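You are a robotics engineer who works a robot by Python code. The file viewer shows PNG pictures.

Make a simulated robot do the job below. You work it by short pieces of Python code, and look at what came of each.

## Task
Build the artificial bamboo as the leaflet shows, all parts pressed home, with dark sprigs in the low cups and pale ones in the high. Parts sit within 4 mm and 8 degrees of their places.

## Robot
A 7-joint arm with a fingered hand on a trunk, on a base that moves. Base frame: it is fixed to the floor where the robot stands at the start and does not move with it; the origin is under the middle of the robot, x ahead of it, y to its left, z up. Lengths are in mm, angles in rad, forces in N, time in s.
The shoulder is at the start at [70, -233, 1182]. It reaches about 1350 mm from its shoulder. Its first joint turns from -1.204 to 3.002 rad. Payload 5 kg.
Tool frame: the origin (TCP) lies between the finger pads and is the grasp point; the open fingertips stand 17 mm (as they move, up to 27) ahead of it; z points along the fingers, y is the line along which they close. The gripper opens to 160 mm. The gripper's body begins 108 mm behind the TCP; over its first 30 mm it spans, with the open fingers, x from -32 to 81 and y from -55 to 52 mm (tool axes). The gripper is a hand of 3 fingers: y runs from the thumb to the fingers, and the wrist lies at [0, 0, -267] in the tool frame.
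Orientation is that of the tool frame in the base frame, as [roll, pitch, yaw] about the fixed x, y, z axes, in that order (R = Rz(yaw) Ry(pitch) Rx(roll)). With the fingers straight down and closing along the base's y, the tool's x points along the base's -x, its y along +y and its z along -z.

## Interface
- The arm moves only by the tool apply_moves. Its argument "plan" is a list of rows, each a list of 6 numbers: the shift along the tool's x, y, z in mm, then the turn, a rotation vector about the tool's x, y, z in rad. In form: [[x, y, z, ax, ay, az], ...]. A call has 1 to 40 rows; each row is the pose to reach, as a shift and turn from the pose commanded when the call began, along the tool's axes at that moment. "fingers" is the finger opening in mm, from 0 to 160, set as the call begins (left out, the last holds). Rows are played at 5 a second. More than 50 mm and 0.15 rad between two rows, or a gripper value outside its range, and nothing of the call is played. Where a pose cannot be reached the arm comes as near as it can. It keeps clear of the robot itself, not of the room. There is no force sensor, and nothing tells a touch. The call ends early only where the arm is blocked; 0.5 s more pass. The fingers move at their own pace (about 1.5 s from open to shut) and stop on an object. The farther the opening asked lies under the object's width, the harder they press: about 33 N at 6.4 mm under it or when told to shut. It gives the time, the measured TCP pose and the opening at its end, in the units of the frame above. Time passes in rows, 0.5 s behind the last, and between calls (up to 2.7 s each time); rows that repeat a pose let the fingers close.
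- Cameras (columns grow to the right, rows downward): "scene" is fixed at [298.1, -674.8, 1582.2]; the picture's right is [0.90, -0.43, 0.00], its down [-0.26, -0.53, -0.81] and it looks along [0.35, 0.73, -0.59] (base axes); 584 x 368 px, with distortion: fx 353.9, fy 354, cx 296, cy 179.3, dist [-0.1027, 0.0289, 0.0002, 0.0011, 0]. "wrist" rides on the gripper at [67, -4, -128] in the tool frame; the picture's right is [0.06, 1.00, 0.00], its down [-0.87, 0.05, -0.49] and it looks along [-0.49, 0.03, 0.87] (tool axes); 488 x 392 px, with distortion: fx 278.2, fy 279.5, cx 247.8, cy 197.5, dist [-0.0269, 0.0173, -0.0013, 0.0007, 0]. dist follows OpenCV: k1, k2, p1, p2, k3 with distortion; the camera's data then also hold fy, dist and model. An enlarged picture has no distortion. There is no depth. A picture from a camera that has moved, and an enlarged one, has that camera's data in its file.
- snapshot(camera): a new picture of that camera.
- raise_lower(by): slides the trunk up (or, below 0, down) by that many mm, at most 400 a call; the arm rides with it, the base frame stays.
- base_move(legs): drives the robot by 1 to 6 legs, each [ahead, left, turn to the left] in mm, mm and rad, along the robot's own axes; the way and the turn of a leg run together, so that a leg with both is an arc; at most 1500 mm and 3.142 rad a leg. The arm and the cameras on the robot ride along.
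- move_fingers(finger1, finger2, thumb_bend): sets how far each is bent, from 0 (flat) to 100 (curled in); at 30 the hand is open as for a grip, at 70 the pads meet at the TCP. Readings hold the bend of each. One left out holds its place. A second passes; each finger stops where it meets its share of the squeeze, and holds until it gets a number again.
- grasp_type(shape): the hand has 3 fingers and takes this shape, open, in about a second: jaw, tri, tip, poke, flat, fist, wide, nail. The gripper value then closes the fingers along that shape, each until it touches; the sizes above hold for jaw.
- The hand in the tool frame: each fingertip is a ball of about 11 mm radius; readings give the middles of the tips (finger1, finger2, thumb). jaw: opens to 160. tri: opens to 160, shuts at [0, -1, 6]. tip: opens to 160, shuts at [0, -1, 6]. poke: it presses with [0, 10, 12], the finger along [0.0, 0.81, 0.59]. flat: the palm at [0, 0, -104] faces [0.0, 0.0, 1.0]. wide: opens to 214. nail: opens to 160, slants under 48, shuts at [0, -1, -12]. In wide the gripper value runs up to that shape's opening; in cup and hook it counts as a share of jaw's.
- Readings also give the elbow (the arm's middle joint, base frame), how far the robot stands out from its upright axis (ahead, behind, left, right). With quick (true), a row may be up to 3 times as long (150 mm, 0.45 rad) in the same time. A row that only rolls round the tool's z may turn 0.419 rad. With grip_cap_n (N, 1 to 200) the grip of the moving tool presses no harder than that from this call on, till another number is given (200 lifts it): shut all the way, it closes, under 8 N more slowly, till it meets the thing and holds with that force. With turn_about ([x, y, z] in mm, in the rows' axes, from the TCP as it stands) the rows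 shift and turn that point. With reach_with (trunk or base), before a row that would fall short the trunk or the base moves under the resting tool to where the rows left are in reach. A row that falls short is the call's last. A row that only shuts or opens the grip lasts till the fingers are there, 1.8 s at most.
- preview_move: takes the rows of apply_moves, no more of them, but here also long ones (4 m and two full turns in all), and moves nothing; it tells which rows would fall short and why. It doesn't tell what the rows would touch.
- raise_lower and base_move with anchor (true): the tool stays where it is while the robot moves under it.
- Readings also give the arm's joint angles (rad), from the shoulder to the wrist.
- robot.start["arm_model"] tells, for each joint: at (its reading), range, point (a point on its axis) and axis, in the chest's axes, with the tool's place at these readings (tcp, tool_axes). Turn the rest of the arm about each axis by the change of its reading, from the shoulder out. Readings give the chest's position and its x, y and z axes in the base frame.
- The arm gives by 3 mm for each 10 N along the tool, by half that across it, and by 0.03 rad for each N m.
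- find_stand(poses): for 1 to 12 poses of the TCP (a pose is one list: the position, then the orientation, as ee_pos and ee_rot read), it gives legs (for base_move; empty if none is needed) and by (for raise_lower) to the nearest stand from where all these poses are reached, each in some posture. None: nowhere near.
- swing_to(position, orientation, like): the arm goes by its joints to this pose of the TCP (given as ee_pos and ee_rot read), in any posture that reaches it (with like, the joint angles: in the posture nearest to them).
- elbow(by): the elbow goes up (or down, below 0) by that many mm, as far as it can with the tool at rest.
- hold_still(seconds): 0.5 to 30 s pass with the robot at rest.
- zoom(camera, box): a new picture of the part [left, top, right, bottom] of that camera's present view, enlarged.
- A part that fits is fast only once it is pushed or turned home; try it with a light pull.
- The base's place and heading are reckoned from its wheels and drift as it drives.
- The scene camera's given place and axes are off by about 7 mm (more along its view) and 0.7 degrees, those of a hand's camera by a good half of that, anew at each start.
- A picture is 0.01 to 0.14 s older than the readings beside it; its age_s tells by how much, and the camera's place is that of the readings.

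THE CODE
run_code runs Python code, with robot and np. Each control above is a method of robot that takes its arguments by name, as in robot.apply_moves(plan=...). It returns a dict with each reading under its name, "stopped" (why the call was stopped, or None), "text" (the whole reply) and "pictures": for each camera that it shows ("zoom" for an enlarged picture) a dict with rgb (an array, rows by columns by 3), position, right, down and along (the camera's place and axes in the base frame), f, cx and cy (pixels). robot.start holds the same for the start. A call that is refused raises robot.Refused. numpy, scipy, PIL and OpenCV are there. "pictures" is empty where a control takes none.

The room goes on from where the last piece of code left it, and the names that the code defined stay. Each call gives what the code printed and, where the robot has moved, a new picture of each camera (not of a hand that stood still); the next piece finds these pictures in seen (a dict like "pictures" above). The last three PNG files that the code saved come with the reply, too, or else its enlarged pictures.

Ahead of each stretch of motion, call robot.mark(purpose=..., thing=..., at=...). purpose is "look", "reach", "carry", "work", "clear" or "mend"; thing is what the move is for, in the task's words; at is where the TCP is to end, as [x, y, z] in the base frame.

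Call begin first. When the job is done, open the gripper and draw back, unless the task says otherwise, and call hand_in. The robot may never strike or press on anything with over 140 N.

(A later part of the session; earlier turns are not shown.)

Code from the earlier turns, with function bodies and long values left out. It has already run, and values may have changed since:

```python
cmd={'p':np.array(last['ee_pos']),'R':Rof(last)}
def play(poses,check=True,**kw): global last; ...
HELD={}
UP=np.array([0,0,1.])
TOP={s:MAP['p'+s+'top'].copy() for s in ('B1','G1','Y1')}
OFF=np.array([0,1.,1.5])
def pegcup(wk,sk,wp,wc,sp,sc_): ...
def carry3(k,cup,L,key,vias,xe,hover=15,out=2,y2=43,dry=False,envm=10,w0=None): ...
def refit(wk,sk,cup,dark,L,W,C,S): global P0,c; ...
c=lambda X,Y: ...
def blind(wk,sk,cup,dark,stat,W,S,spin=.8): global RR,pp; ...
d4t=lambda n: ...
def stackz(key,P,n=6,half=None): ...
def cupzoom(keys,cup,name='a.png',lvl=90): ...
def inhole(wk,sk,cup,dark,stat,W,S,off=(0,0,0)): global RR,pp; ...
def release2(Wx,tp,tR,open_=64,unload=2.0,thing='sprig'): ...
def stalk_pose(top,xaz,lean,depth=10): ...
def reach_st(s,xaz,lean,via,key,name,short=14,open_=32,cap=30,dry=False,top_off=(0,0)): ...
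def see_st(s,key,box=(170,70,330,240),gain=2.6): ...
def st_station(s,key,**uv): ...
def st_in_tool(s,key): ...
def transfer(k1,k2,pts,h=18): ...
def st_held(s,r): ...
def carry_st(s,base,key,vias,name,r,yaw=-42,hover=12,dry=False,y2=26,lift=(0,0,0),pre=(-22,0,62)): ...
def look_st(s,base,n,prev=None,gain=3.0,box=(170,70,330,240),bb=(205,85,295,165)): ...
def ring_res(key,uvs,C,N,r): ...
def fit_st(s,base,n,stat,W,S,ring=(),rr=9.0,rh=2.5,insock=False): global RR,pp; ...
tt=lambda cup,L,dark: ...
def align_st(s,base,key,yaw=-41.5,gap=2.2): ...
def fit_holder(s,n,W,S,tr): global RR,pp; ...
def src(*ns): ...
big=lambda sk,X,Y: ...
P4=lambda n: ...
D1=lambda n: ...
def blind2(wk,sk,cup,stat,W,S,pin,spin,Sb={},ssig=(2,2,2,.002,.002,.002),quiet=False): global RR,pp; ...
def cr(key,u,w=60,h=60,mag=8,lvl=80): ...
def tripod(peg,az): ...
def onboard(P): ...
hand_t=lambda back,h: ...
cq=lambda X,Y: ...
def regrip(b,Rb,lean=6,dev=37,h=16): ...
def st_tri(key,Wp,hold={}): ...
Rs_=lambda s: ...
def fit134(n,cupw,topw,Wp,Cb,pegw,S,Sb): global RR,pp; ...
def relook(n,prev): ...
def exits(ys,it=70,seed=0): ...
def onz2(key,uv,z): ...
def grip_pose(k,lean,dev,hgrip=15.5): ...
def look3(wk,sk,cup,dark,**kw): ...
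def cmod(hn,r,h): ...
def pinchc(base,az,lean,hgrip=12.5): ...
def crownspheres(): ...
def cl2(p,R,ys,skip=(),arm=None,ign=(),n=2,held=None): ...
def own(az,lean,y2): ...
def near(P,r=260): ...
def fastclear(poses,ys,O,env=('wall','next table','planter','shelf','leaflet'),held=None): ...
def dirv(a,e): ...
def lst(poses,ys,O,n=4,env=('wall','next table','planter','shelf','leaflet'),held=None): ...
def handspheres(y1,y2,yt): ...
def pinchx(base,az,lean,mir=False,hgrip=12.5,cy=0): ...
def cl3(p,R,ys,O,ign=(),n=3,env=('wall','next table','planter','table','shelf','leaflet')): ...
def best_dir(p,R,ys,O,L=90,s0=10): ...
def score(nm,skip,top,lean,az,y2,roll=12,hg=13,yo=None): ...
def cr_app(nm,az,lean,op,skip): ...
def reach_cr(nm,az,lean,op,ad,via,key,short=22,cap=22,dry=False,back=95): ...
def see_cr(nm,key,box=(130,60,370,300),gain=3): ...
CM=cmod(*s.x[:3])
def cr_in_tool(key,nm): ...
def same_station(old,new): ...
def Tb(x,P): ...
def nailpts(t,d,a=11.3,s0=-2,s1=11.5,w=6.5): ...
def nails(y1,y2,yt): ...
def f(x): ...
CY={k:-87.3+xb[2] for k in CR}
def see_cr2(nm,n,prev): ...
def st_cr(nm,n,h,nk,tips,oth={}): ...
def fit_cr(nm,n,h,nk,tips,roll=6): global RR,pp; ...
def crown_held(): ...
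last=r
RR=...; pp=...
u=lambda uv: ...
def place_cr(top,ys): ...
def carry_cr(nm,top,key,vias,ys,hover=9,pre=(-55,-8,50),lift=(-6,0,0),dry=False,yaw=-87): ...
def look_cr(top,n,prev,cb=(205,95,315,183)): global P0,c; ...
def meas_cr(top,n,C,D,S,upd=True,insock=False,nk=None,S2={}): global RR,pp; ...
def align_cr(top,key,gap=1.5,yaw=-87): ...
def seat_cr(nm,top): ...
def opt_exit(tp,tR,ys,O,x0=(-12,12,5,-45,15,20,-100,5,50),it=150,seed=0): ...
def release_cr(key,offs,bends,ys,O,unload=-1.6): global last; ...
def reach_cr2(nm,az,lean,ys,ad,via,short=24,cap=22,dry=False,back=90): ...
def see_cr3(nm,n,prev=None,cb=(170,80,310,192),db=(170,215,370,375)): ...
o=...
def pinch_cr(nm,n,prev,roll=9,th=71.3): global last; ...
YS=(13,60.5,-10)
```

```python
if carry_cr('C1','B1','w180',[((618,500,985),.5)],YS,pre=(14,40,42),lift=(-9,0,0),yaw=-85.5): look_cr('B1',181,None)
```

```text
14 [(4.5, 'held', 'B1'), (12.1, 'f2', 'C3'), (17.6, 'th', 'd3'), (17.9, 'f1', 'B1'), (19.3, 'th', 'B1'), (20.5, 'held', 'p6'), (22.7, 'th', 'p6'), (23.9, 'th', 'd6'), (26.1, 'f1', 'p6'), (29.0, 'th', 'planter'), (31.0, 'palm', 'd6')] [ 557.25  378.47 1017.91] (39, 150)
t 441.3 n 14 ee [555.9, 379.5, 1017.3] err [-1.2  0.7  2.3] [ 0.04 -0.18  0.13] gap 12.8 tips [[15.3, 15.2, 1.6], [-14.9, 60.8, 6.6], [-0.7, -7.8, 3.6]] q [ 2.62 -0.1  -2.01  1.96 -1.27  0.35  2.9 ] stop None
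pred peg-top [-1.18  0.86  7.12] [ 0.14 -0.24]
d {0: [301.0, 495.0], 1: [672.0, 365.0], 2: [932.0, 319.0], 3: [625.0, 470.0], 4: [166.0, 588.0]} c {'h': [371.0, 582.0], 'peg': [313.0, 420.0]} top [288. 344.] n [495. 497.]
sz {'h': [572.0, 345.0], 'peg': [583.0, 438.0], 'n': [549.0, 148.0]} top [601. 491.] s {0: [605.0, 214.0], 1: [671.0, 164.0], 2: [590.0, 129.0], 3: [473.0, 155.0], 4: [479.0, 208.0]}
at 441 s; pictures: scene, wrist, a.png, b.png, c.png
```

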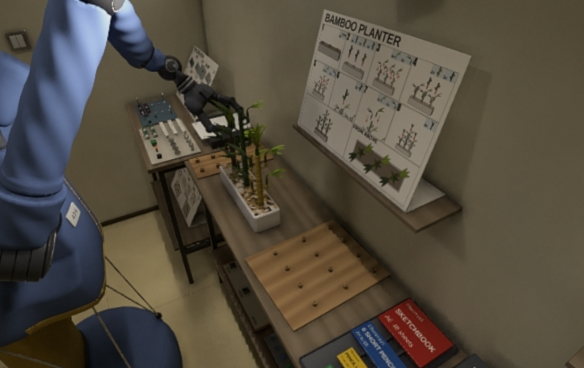

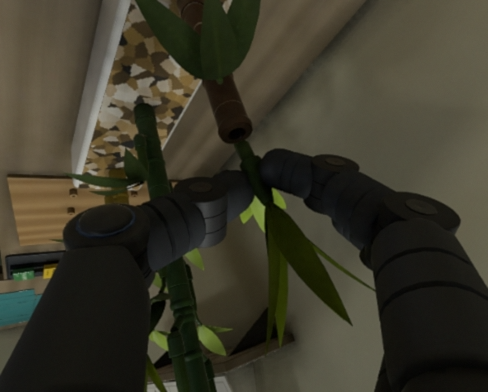

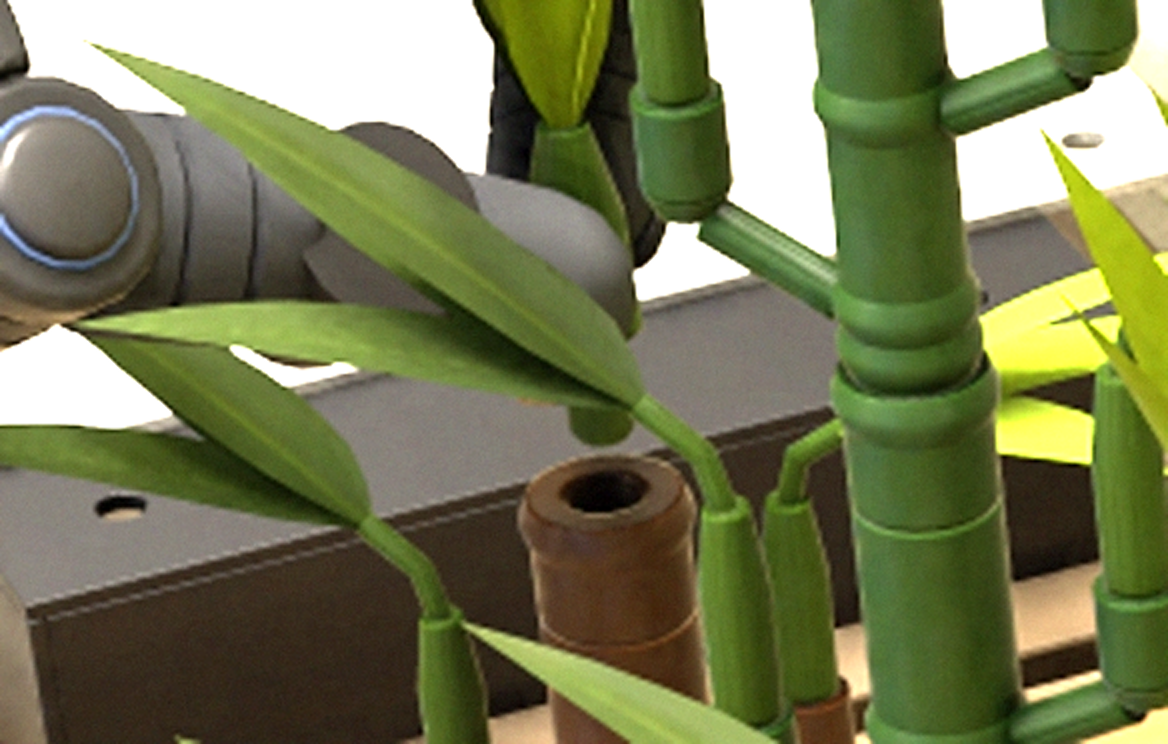

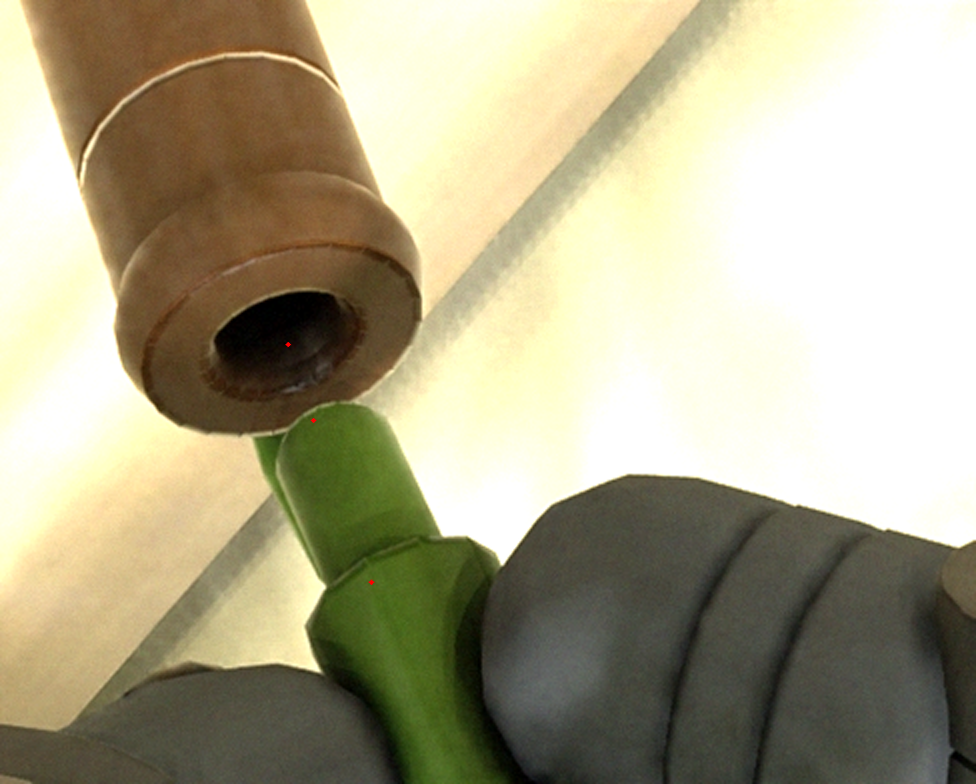

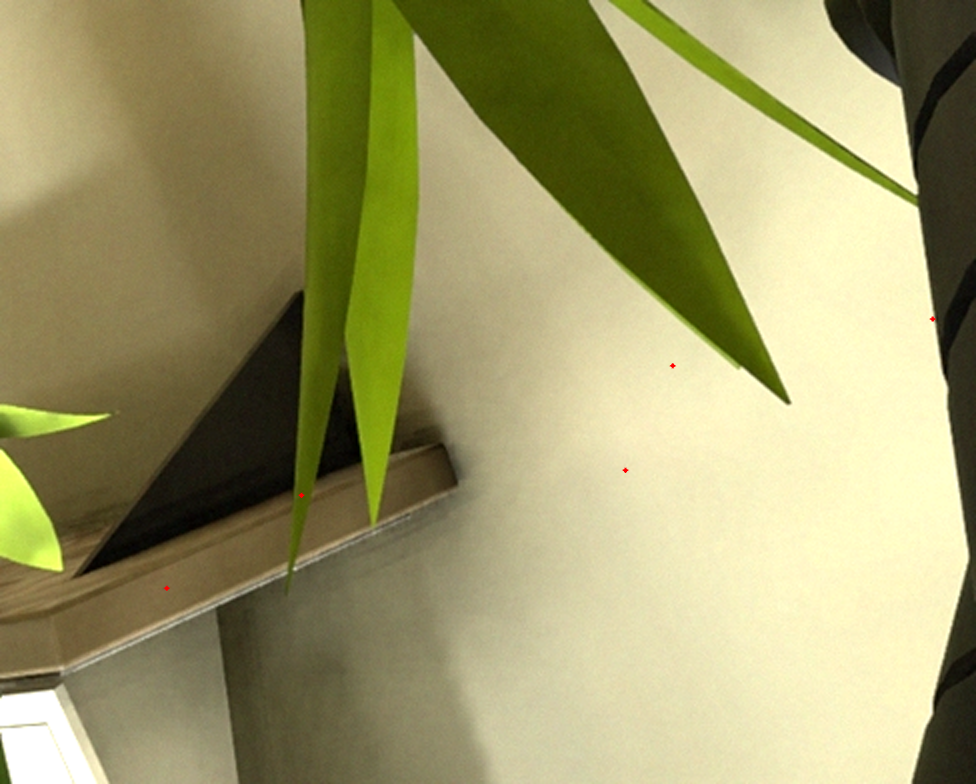

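```python
meas_cr('B1',181,{'top':(283,342),'peg':(331,434),'h':(404,594)},{0:(374,527),4:(288,595),1:(740,368),3:(790,404)},{'top':(605,490),'peg':(601,430),'n':(562,127)})
pegcup('w181c','s181z',(331,434),(283,342),(601,430),(605,490))
YS=(15,60.5,-8);place_cr('B1',YS)
f1,th=np.array(last['fingertips'][0]),np.array(last['fingertips'][2]);mid=(f1+th)/2;s_=HELD['R'][:,2];d=mid-HELD['p'];gh=d@s_;d=d-s_*gh;w=np.cross(s_,f1-th);w/=np.linalg.norm(w)*np.sign(w[0]);print('grip h',gh,'across',-d@w,s_)
```

```text
top moved [ 0.52 -0.07  0.1 ]
cam [0.56 0.17 0.43] [-0.   -0.01  0.01] [0.0, 0.0]
slide 1.23 res [-1.1 -1.5  0.4  1.6 -0.4 -0.7 -1.2  0.5  0.4 -0.8  1.   0.1  0.5 -1.2  0.3  0.1]
tilt [0.5 4.4] yaw -89.8 peg-top [0.66 0.55 8.02] base-top [ 0.77  1.51 20.38] held [13.67  0.32 11.61]
peg [559.55 385.03 987.21] [0.06 0.06] cup [558.97 384.42 979.47] [0. 0.] d [0.58 0.61 7.73]
-91 (38, 155) [ 2.48 -0.03 -1.92  1.98 -1.38  0.24  2.96] 0.0 [(11.6, 'th', 'p6'), (16.6, 'f1', 'p6'), (16.8, 'held', 'p6'), (17.3, 'th', 'd3')]
-87 (38, 159) [ 2.48 -0.   -1.91  2.01 -1.35  0.21  2.92] 0.0 [(10.7, 'th', 'p6'), (14.0, 'th', 'd3'), (16.0, 'th', 'd5'), (16.8, 'held', 'p6')]
-83 (38, 163) [ 2.48  0.02 -1.91  2.04 -1.32  0.18  2.87] 0.0 [(9.7, 'th', 'p6'), (10.8, 'th', 'd3'), (12.3, 'th', 'd5'), (16.8, 'held', 'p6')]
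own [(-2.8, 'f2', 'own'), (7.3, 'f1', 'own'), (10.4, 'th', 'own')]
grip h 11.471997263228587 across 0.12443094740980537 [-0.48  0.38 -0.79]
at 441 s; pictures: none, as the robot has not moved
```

```python
align_cr('B1','w181',gap=2.2,yaw=-86.5)
look_cr('B1',182,'w181')
```

```text
move [-0.42 -2.86 -6.4 ] [ 4.42 -0.38  3.29]
t 442.3 n 4 ee [557.1, 377.1, 1010.4] err [0.5 1.1 1.8] [ 0.13 -0.4  -0.15] gap 12.7 tips [[15.3, 15.2, 1.6], [-14.9, 60.8, 6.6], [-0.7, -7.8, 3.6]] q [ 2.6  -0.03 -1.99  2.02 -1.22  0.28  2.93] stop None
pred peg-top [1.13 1.09 2.01] [-0.21 -0.24]
d {0: [373.0, 525.0], 1: [741.0, 366.0], 2: [1036.0, 268.0], 3: [792.0, 404.0], 4: [285.0, 596.0]} c {'h': [401.0, 590.0], 'peg': [332.0, 438.0]} top [298. 422.] n [518. 494.]
sz {'h': [593.0, 379.0], 'peg': [605.0, 470.0], 'n': [570.0, 183.0]} top [600. 491.] s {0: [608.0, 231.0], 1: [678.0, 181.0], 2: [600.0, 145.0], 3: [482.0, 170.0], 4: [485.0, 224.0]}
at 442 s; pictures: scene, wrist, a.png, b.png, c.png
```

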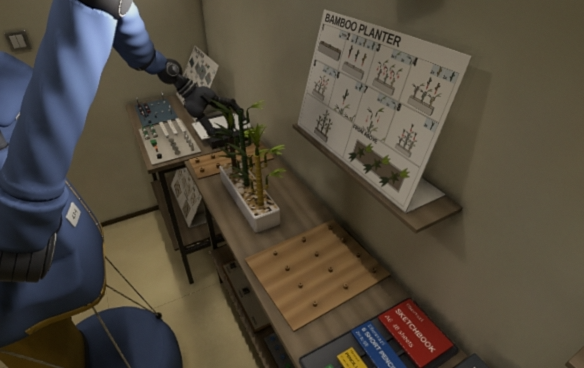

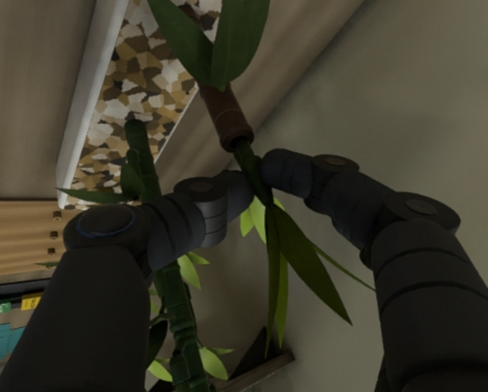

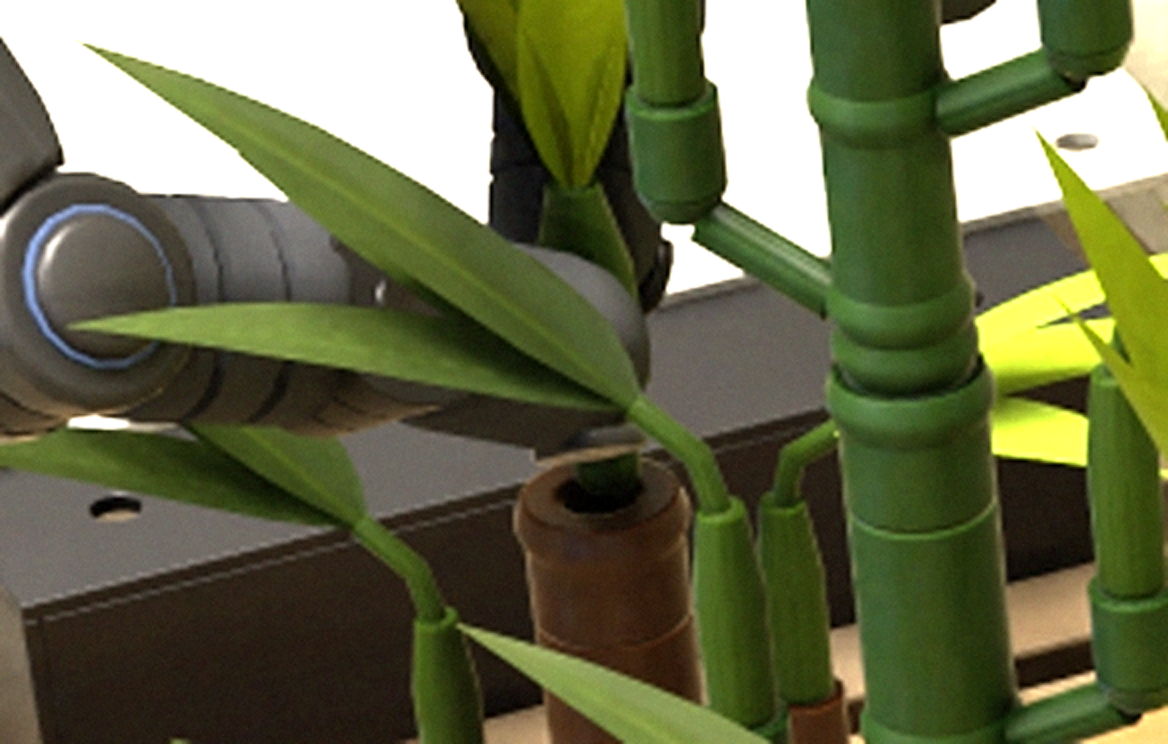

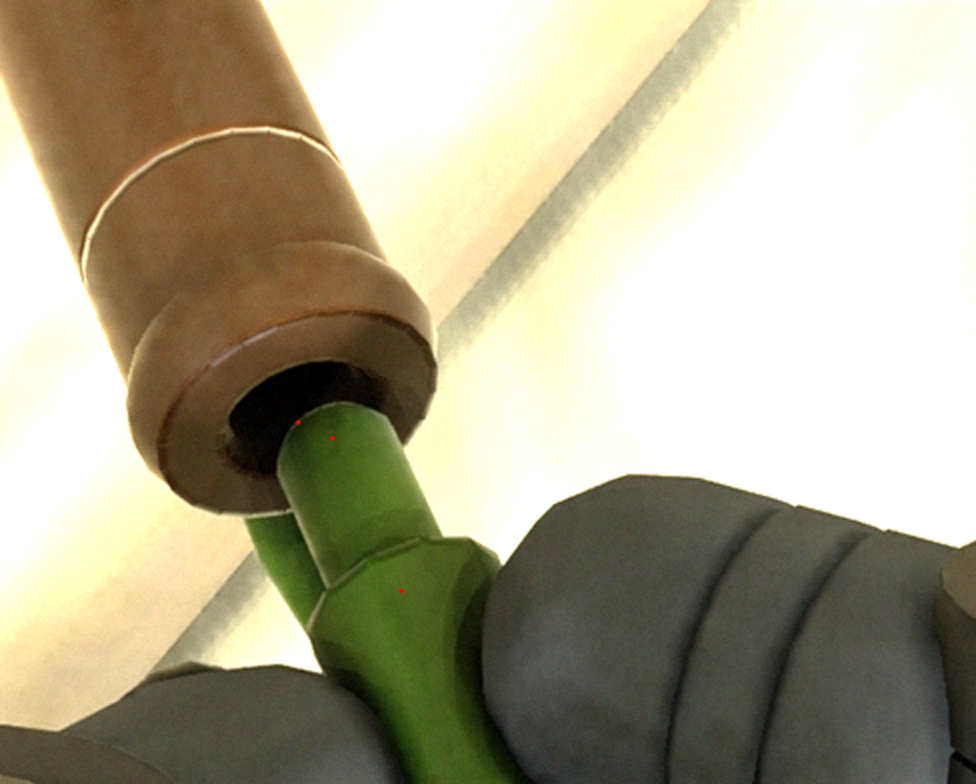

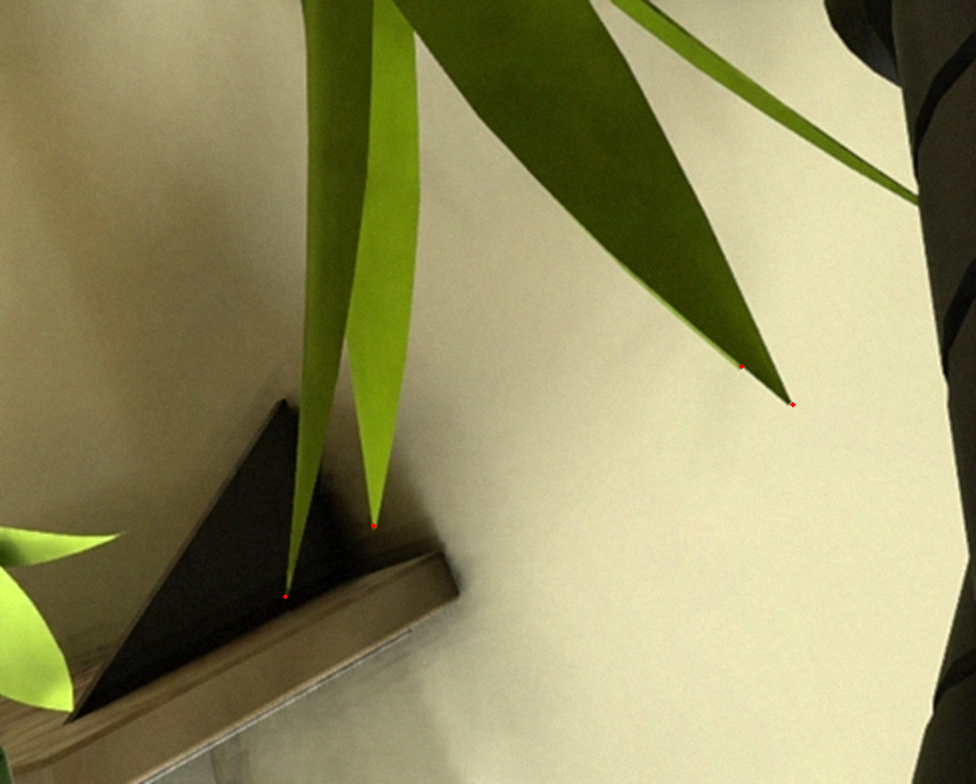

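```python
DT={0:(374,527),4:(288,596),1:(740,368),3:(791,405)}
meas_cr('B1',182,{'top':(299,414),'peg':(331,434),'h':(404,594)},DT,{'top':(600,491),'peg':(609,480),'n':(571,187)},upd=False)
pegcup('w182c','s182z',(331,434),(299,414),(609,480),(600,491))
off=pp+RR@CM['peg']-TOP['B1']
if np.linalg.norm(off[:2])<1.8 and off[2]>.6:
    p0=cmd['p'].copy();R0=cmd['R'];d=-off*[1,1,0]*.9
    robot.mark(purpose='work',thing='crown',at=list(p0+OFF+d-UP*(12.4+off[2])))
    play([(p0+d-UP*z,R0) for z in (0,.8,3,5.5)])
    look_cr('B1',183,'w182')
```

```text
cam [ 0.53 -0.25  0.78] [-0.01 -0.01  0.  ] [0.0, 0.0]
slide 2.16 res [-1.8 -1.9 -0.3  1.1 -0.4 -0.3 -1.4  0.5  0.6 -0.7  0.9 -0.3  0.5 -3.1  1.9 -0.5]
tilt [-0.22 -0.17] yaw -86.9 peg-top [1.54 0.36 1.82] base-top [ 1.49  0.33 14.22] held [13.8   0.21 11.45]
peg [560.51 384.71 980.78] [0.32 0.32] cup [558.97 384.43 979.49] [0.01 0.01] d [1.54 0.28 1.29]
t 444.0 n 4 ee [554.0, 377.5, 1004.2] err [-1.3  1.8  1.1] [ 0.01 -0.4  -0.23] gap 12.7 tips [[15.3, 15.2, 1.6], [-14.9, 60.8, 6.6], [-0.7, -7.8, 3.6]] q [ 2.6  -0.04 -2.    2.02 -1.22  0.27  2.94] stop None
pred peg-top [-0.42 -0.09 -5.27] [-0.12 -0.03]
d {0: [373.0, 526.0], 1: [742.0, 366.0], 2: [1037.0, 267.0], 3: [793.0, 404.0], 4: [284.0, 597.0]} c {'h': [400.0, 589.0], 'peg': [330.0, 437.0]} top [365. 501.] n [517. 494.]
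sz {'h': [590.0, 440.0], 'peg': [601.0, 531.0], 'n': [567.0, 245.0]} top [600. 491.] s {0: [607.0, 257.0], 1: [676.0, 207.0], 2: [598.0, 171.0], 3: [481.0, 197.0], 4: [484.0, 250.0]}
at 444 s; pictures: scene, wrist, a.png, b.png, c.png
```

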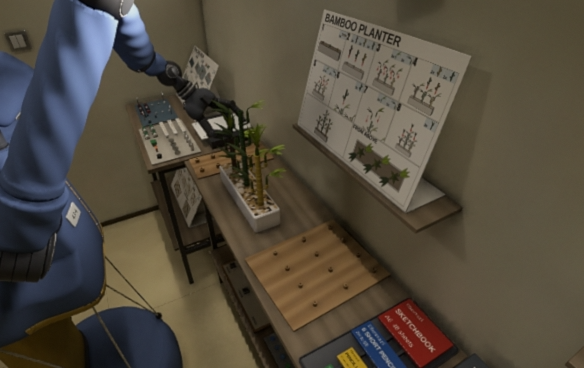

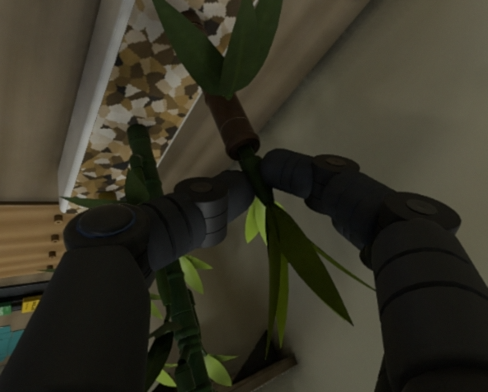

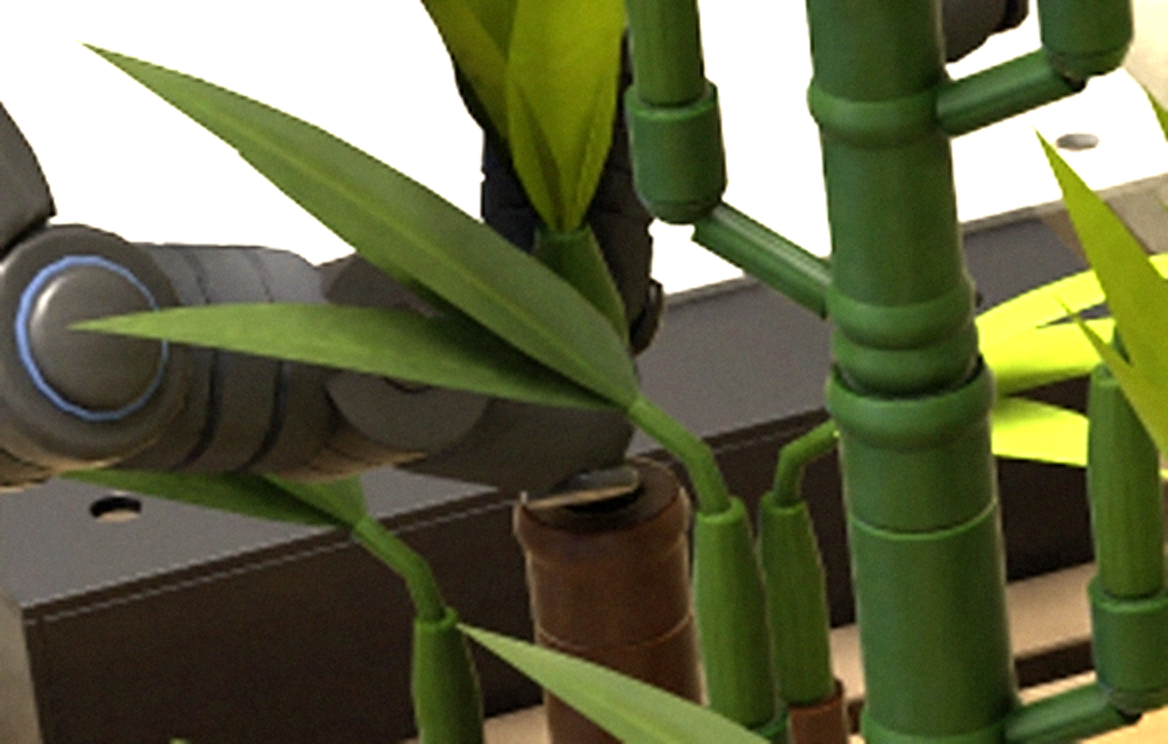

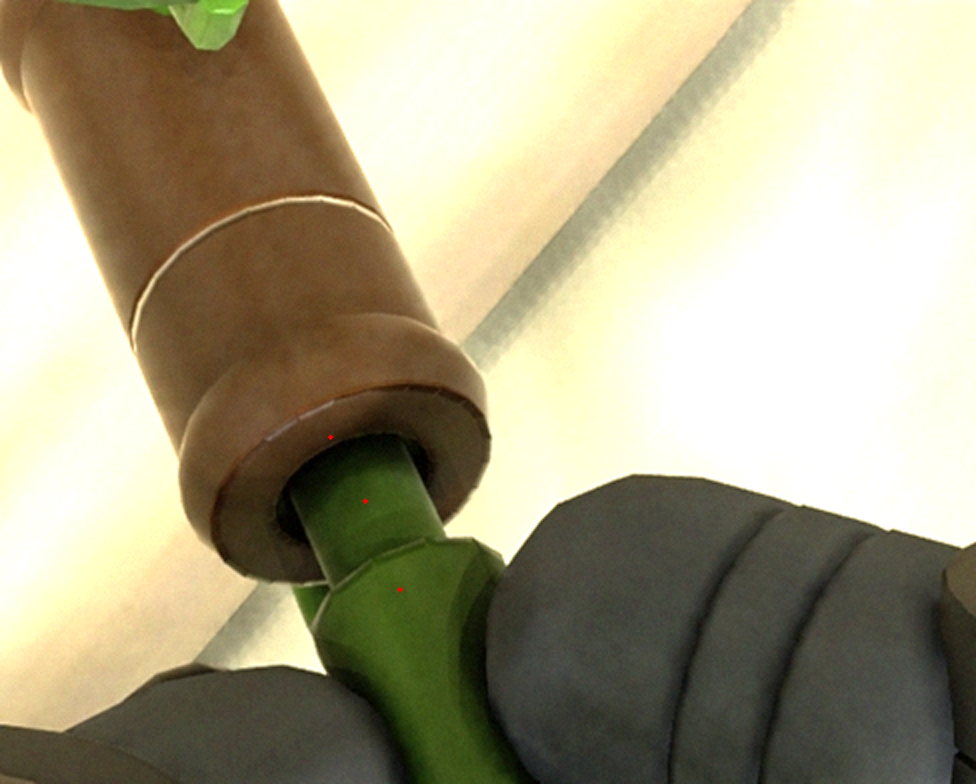

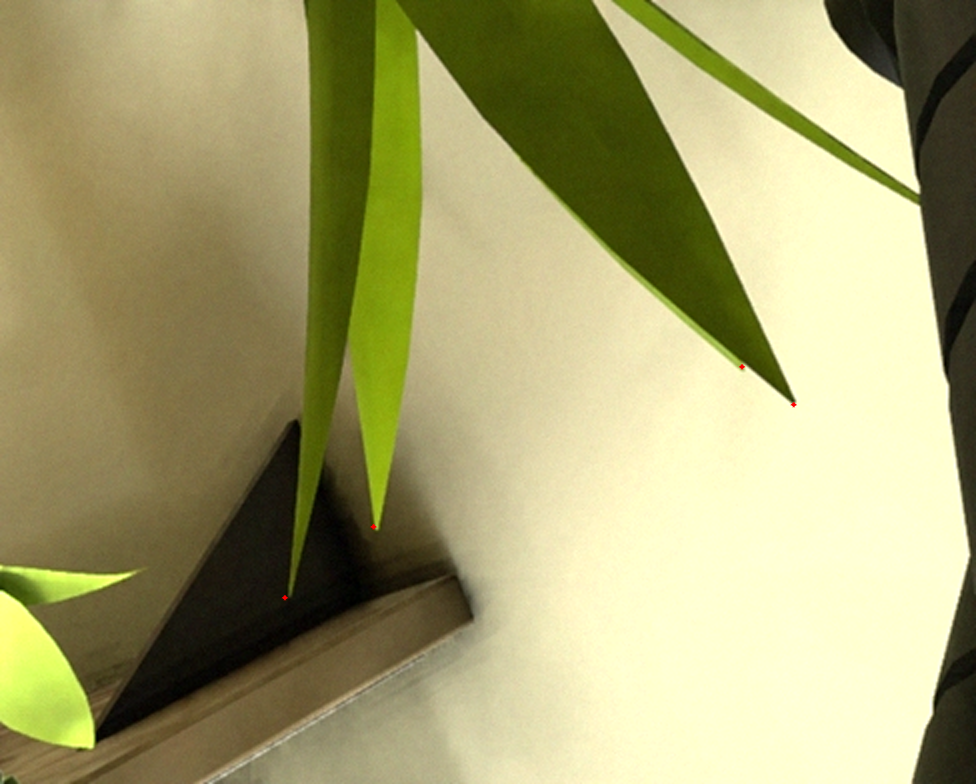

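```python
DT={0:(376,531),4:(290,599),1:(743,372),3:(795,405)}
meas_cr('B1',183,{'top':(352,486),'h':(408,595)},DT,{'n':(563,231)},upd=False,insock=True)
h=(pp-TOP['B1'])[2];p0=cmd['p'].copy();R0=cmd['R'];D=h+3.4;print(D)
play([(p0-UP*z,R0) for z in (3,6,D-3.2,D-1.8,D-.7,D)])
look_cr('B1',184,'w183')
```

```text
cam [ 1.17 -0.3   1.63] [-0.01 -0.03  0.01] [0.1, 0.1]
slide 0.88 res [-1.   0.1 -0.3 -0.2 -1.2 -0.   0.5 -0.4  0.7 -0.1  1.2 -1.5 -0.1  0.7]
tilt [-0.43  0.12] yaw -86.9 peg-top [ 0.    0.27 -3.34] base-top [-0.09  0.3   9.05] held [13.39  0.6  11.58]
12.454632540042917
t 445.3 n 6 ee [555.2, 377.1, 993.8] err [-0.1  1.4  3.2] [ 0.28 -0.44 -0.15] gap 12.6 tips [[15.3, 15.2, 1.6], [-14.9, 60.8, 6.6], [-0.7, -7.8, 3.6]] q [ 2.59 -0.04 -2.    2.03 -1.21  0.26  2.96] stop None
pred peg-top [  0.65  -1.07 -12.74] [-0.49 -0.05]
d {0: [375.0, 530.0], 1: [744.0, 371.0], 2: [1041.0, 271.0], 3: [797.0, 405.0], 4: [287.0, 599.0]} c {'h': [405.0, 595.0], 'peg': [336.0, 443.0]} top [412. 587.] n [519. 496.]
sz {'h': [607.0, 497.0], 'peg': [619.0, 587.0], 'n': [583.0, 303.0]} top [600. 491.] s {0: [612.0, 283.0], 1: [681.0, 233.0], 2: [604.0, 196.0], 3: [487.0, 223.0], 4: [490.0, 277.0]}
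at 445 s; pictures: scene, wrist, a.png, b.png, c.png
```

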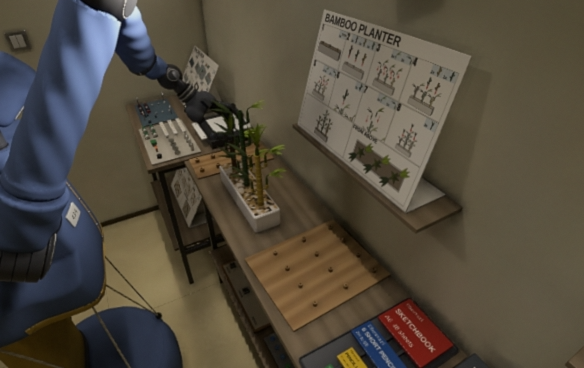

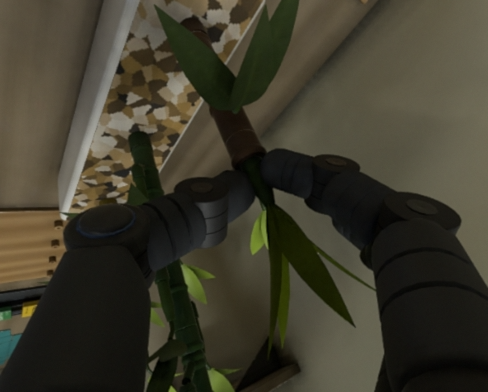

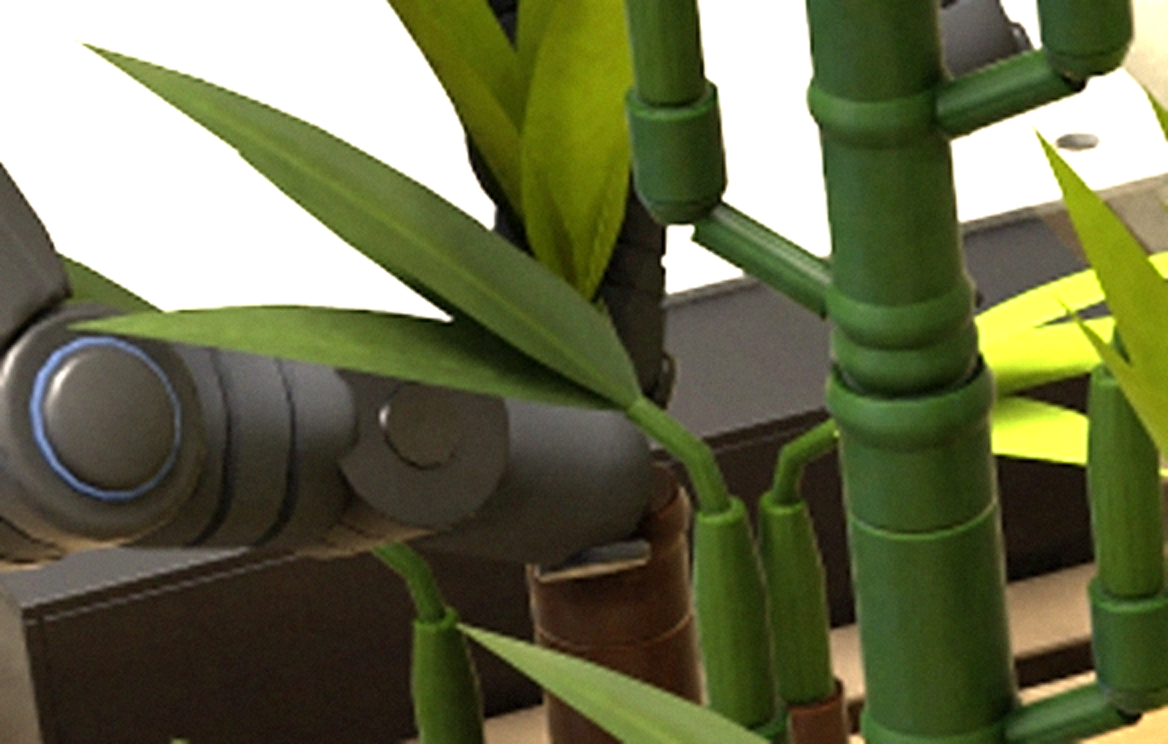

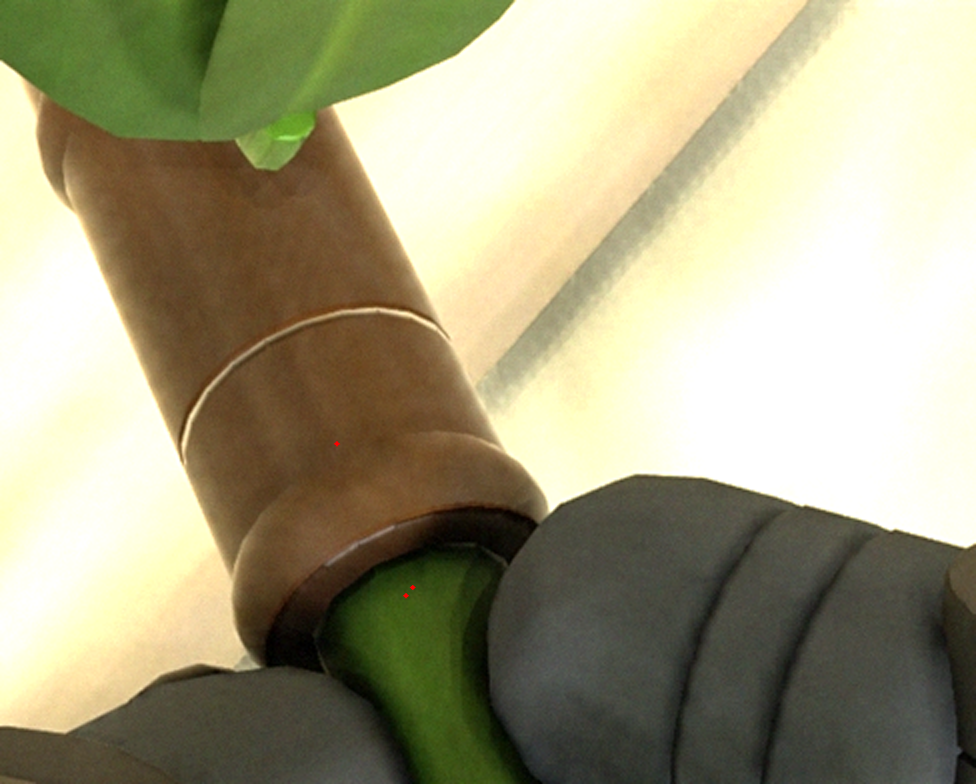

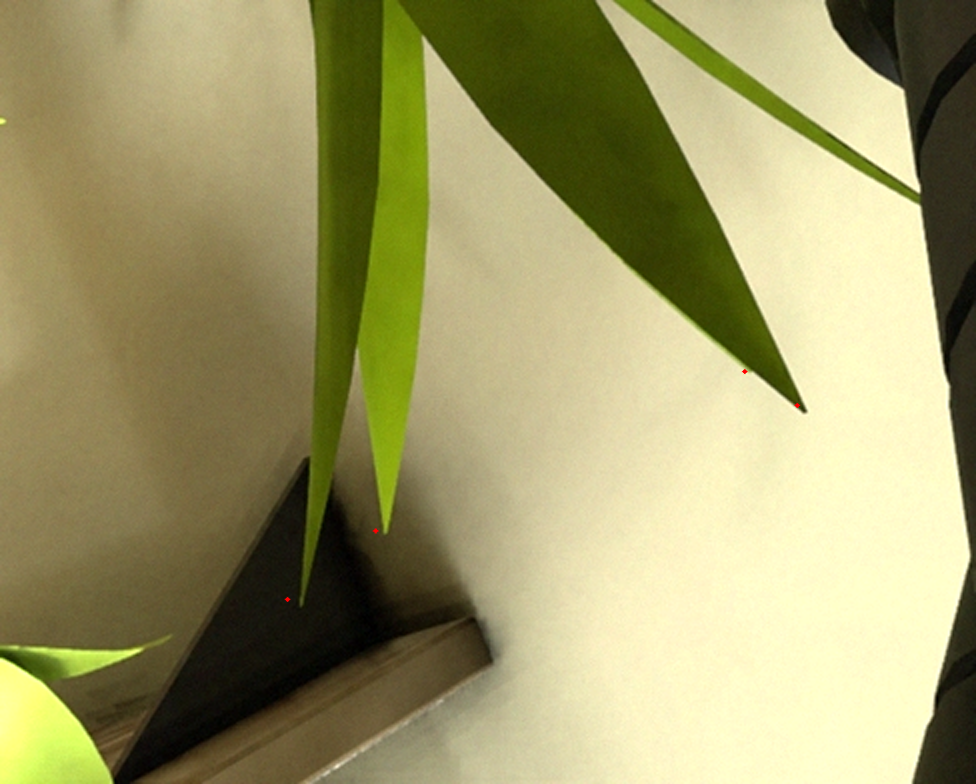

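```python
p0=cmd['p'].copy();R0=cmd['R']
play([(p0+UP*z,R0) for z in (2.5,4.4)])
look_cr('B1',185,'w184')
```

```text
t 445.9 n 2 ee [555.4, 375.0, 995.6] err [ 0.1 -0.7  0.6] [ 0.17 -0.33 -0.06] gap 12.7 tips [[15.3, 15.2, 1.6], [-14.9, 60.8, 6.6], [-0.7, -7.8, 3.6]] q [ 2.59 -0.04 -2.    2.03 -1.22  0.26  2.95] stop None
pred peg-top [ -0.33  -1.41 -11.76] [-0.24 -0.02]
d {0: [375.0, 530.0], 1: [744.0, 371.0], 2: [1041.0, 271.0], 3: [797.0, 405.0], 4: [287.0, 599.0]} c {'h': [405.0, 595.0], 'peg': [336.0, 443.0]} top [421. 573.] n [519. 496.]
sz {'h': [600.0, 492.0], 'peg': [611.0, 583.0], 'n': [576.0, 299.0]} top [600. 491.] s {0: [611.0, 281.0], 1: [680.0, 230.0], 2: [602.0, 194.0], 3: [485.0, 220.0], 4: [488.0, 274.0]}
at 446 s; pictures: scene, wrist, a.png, b.png, c.png
```

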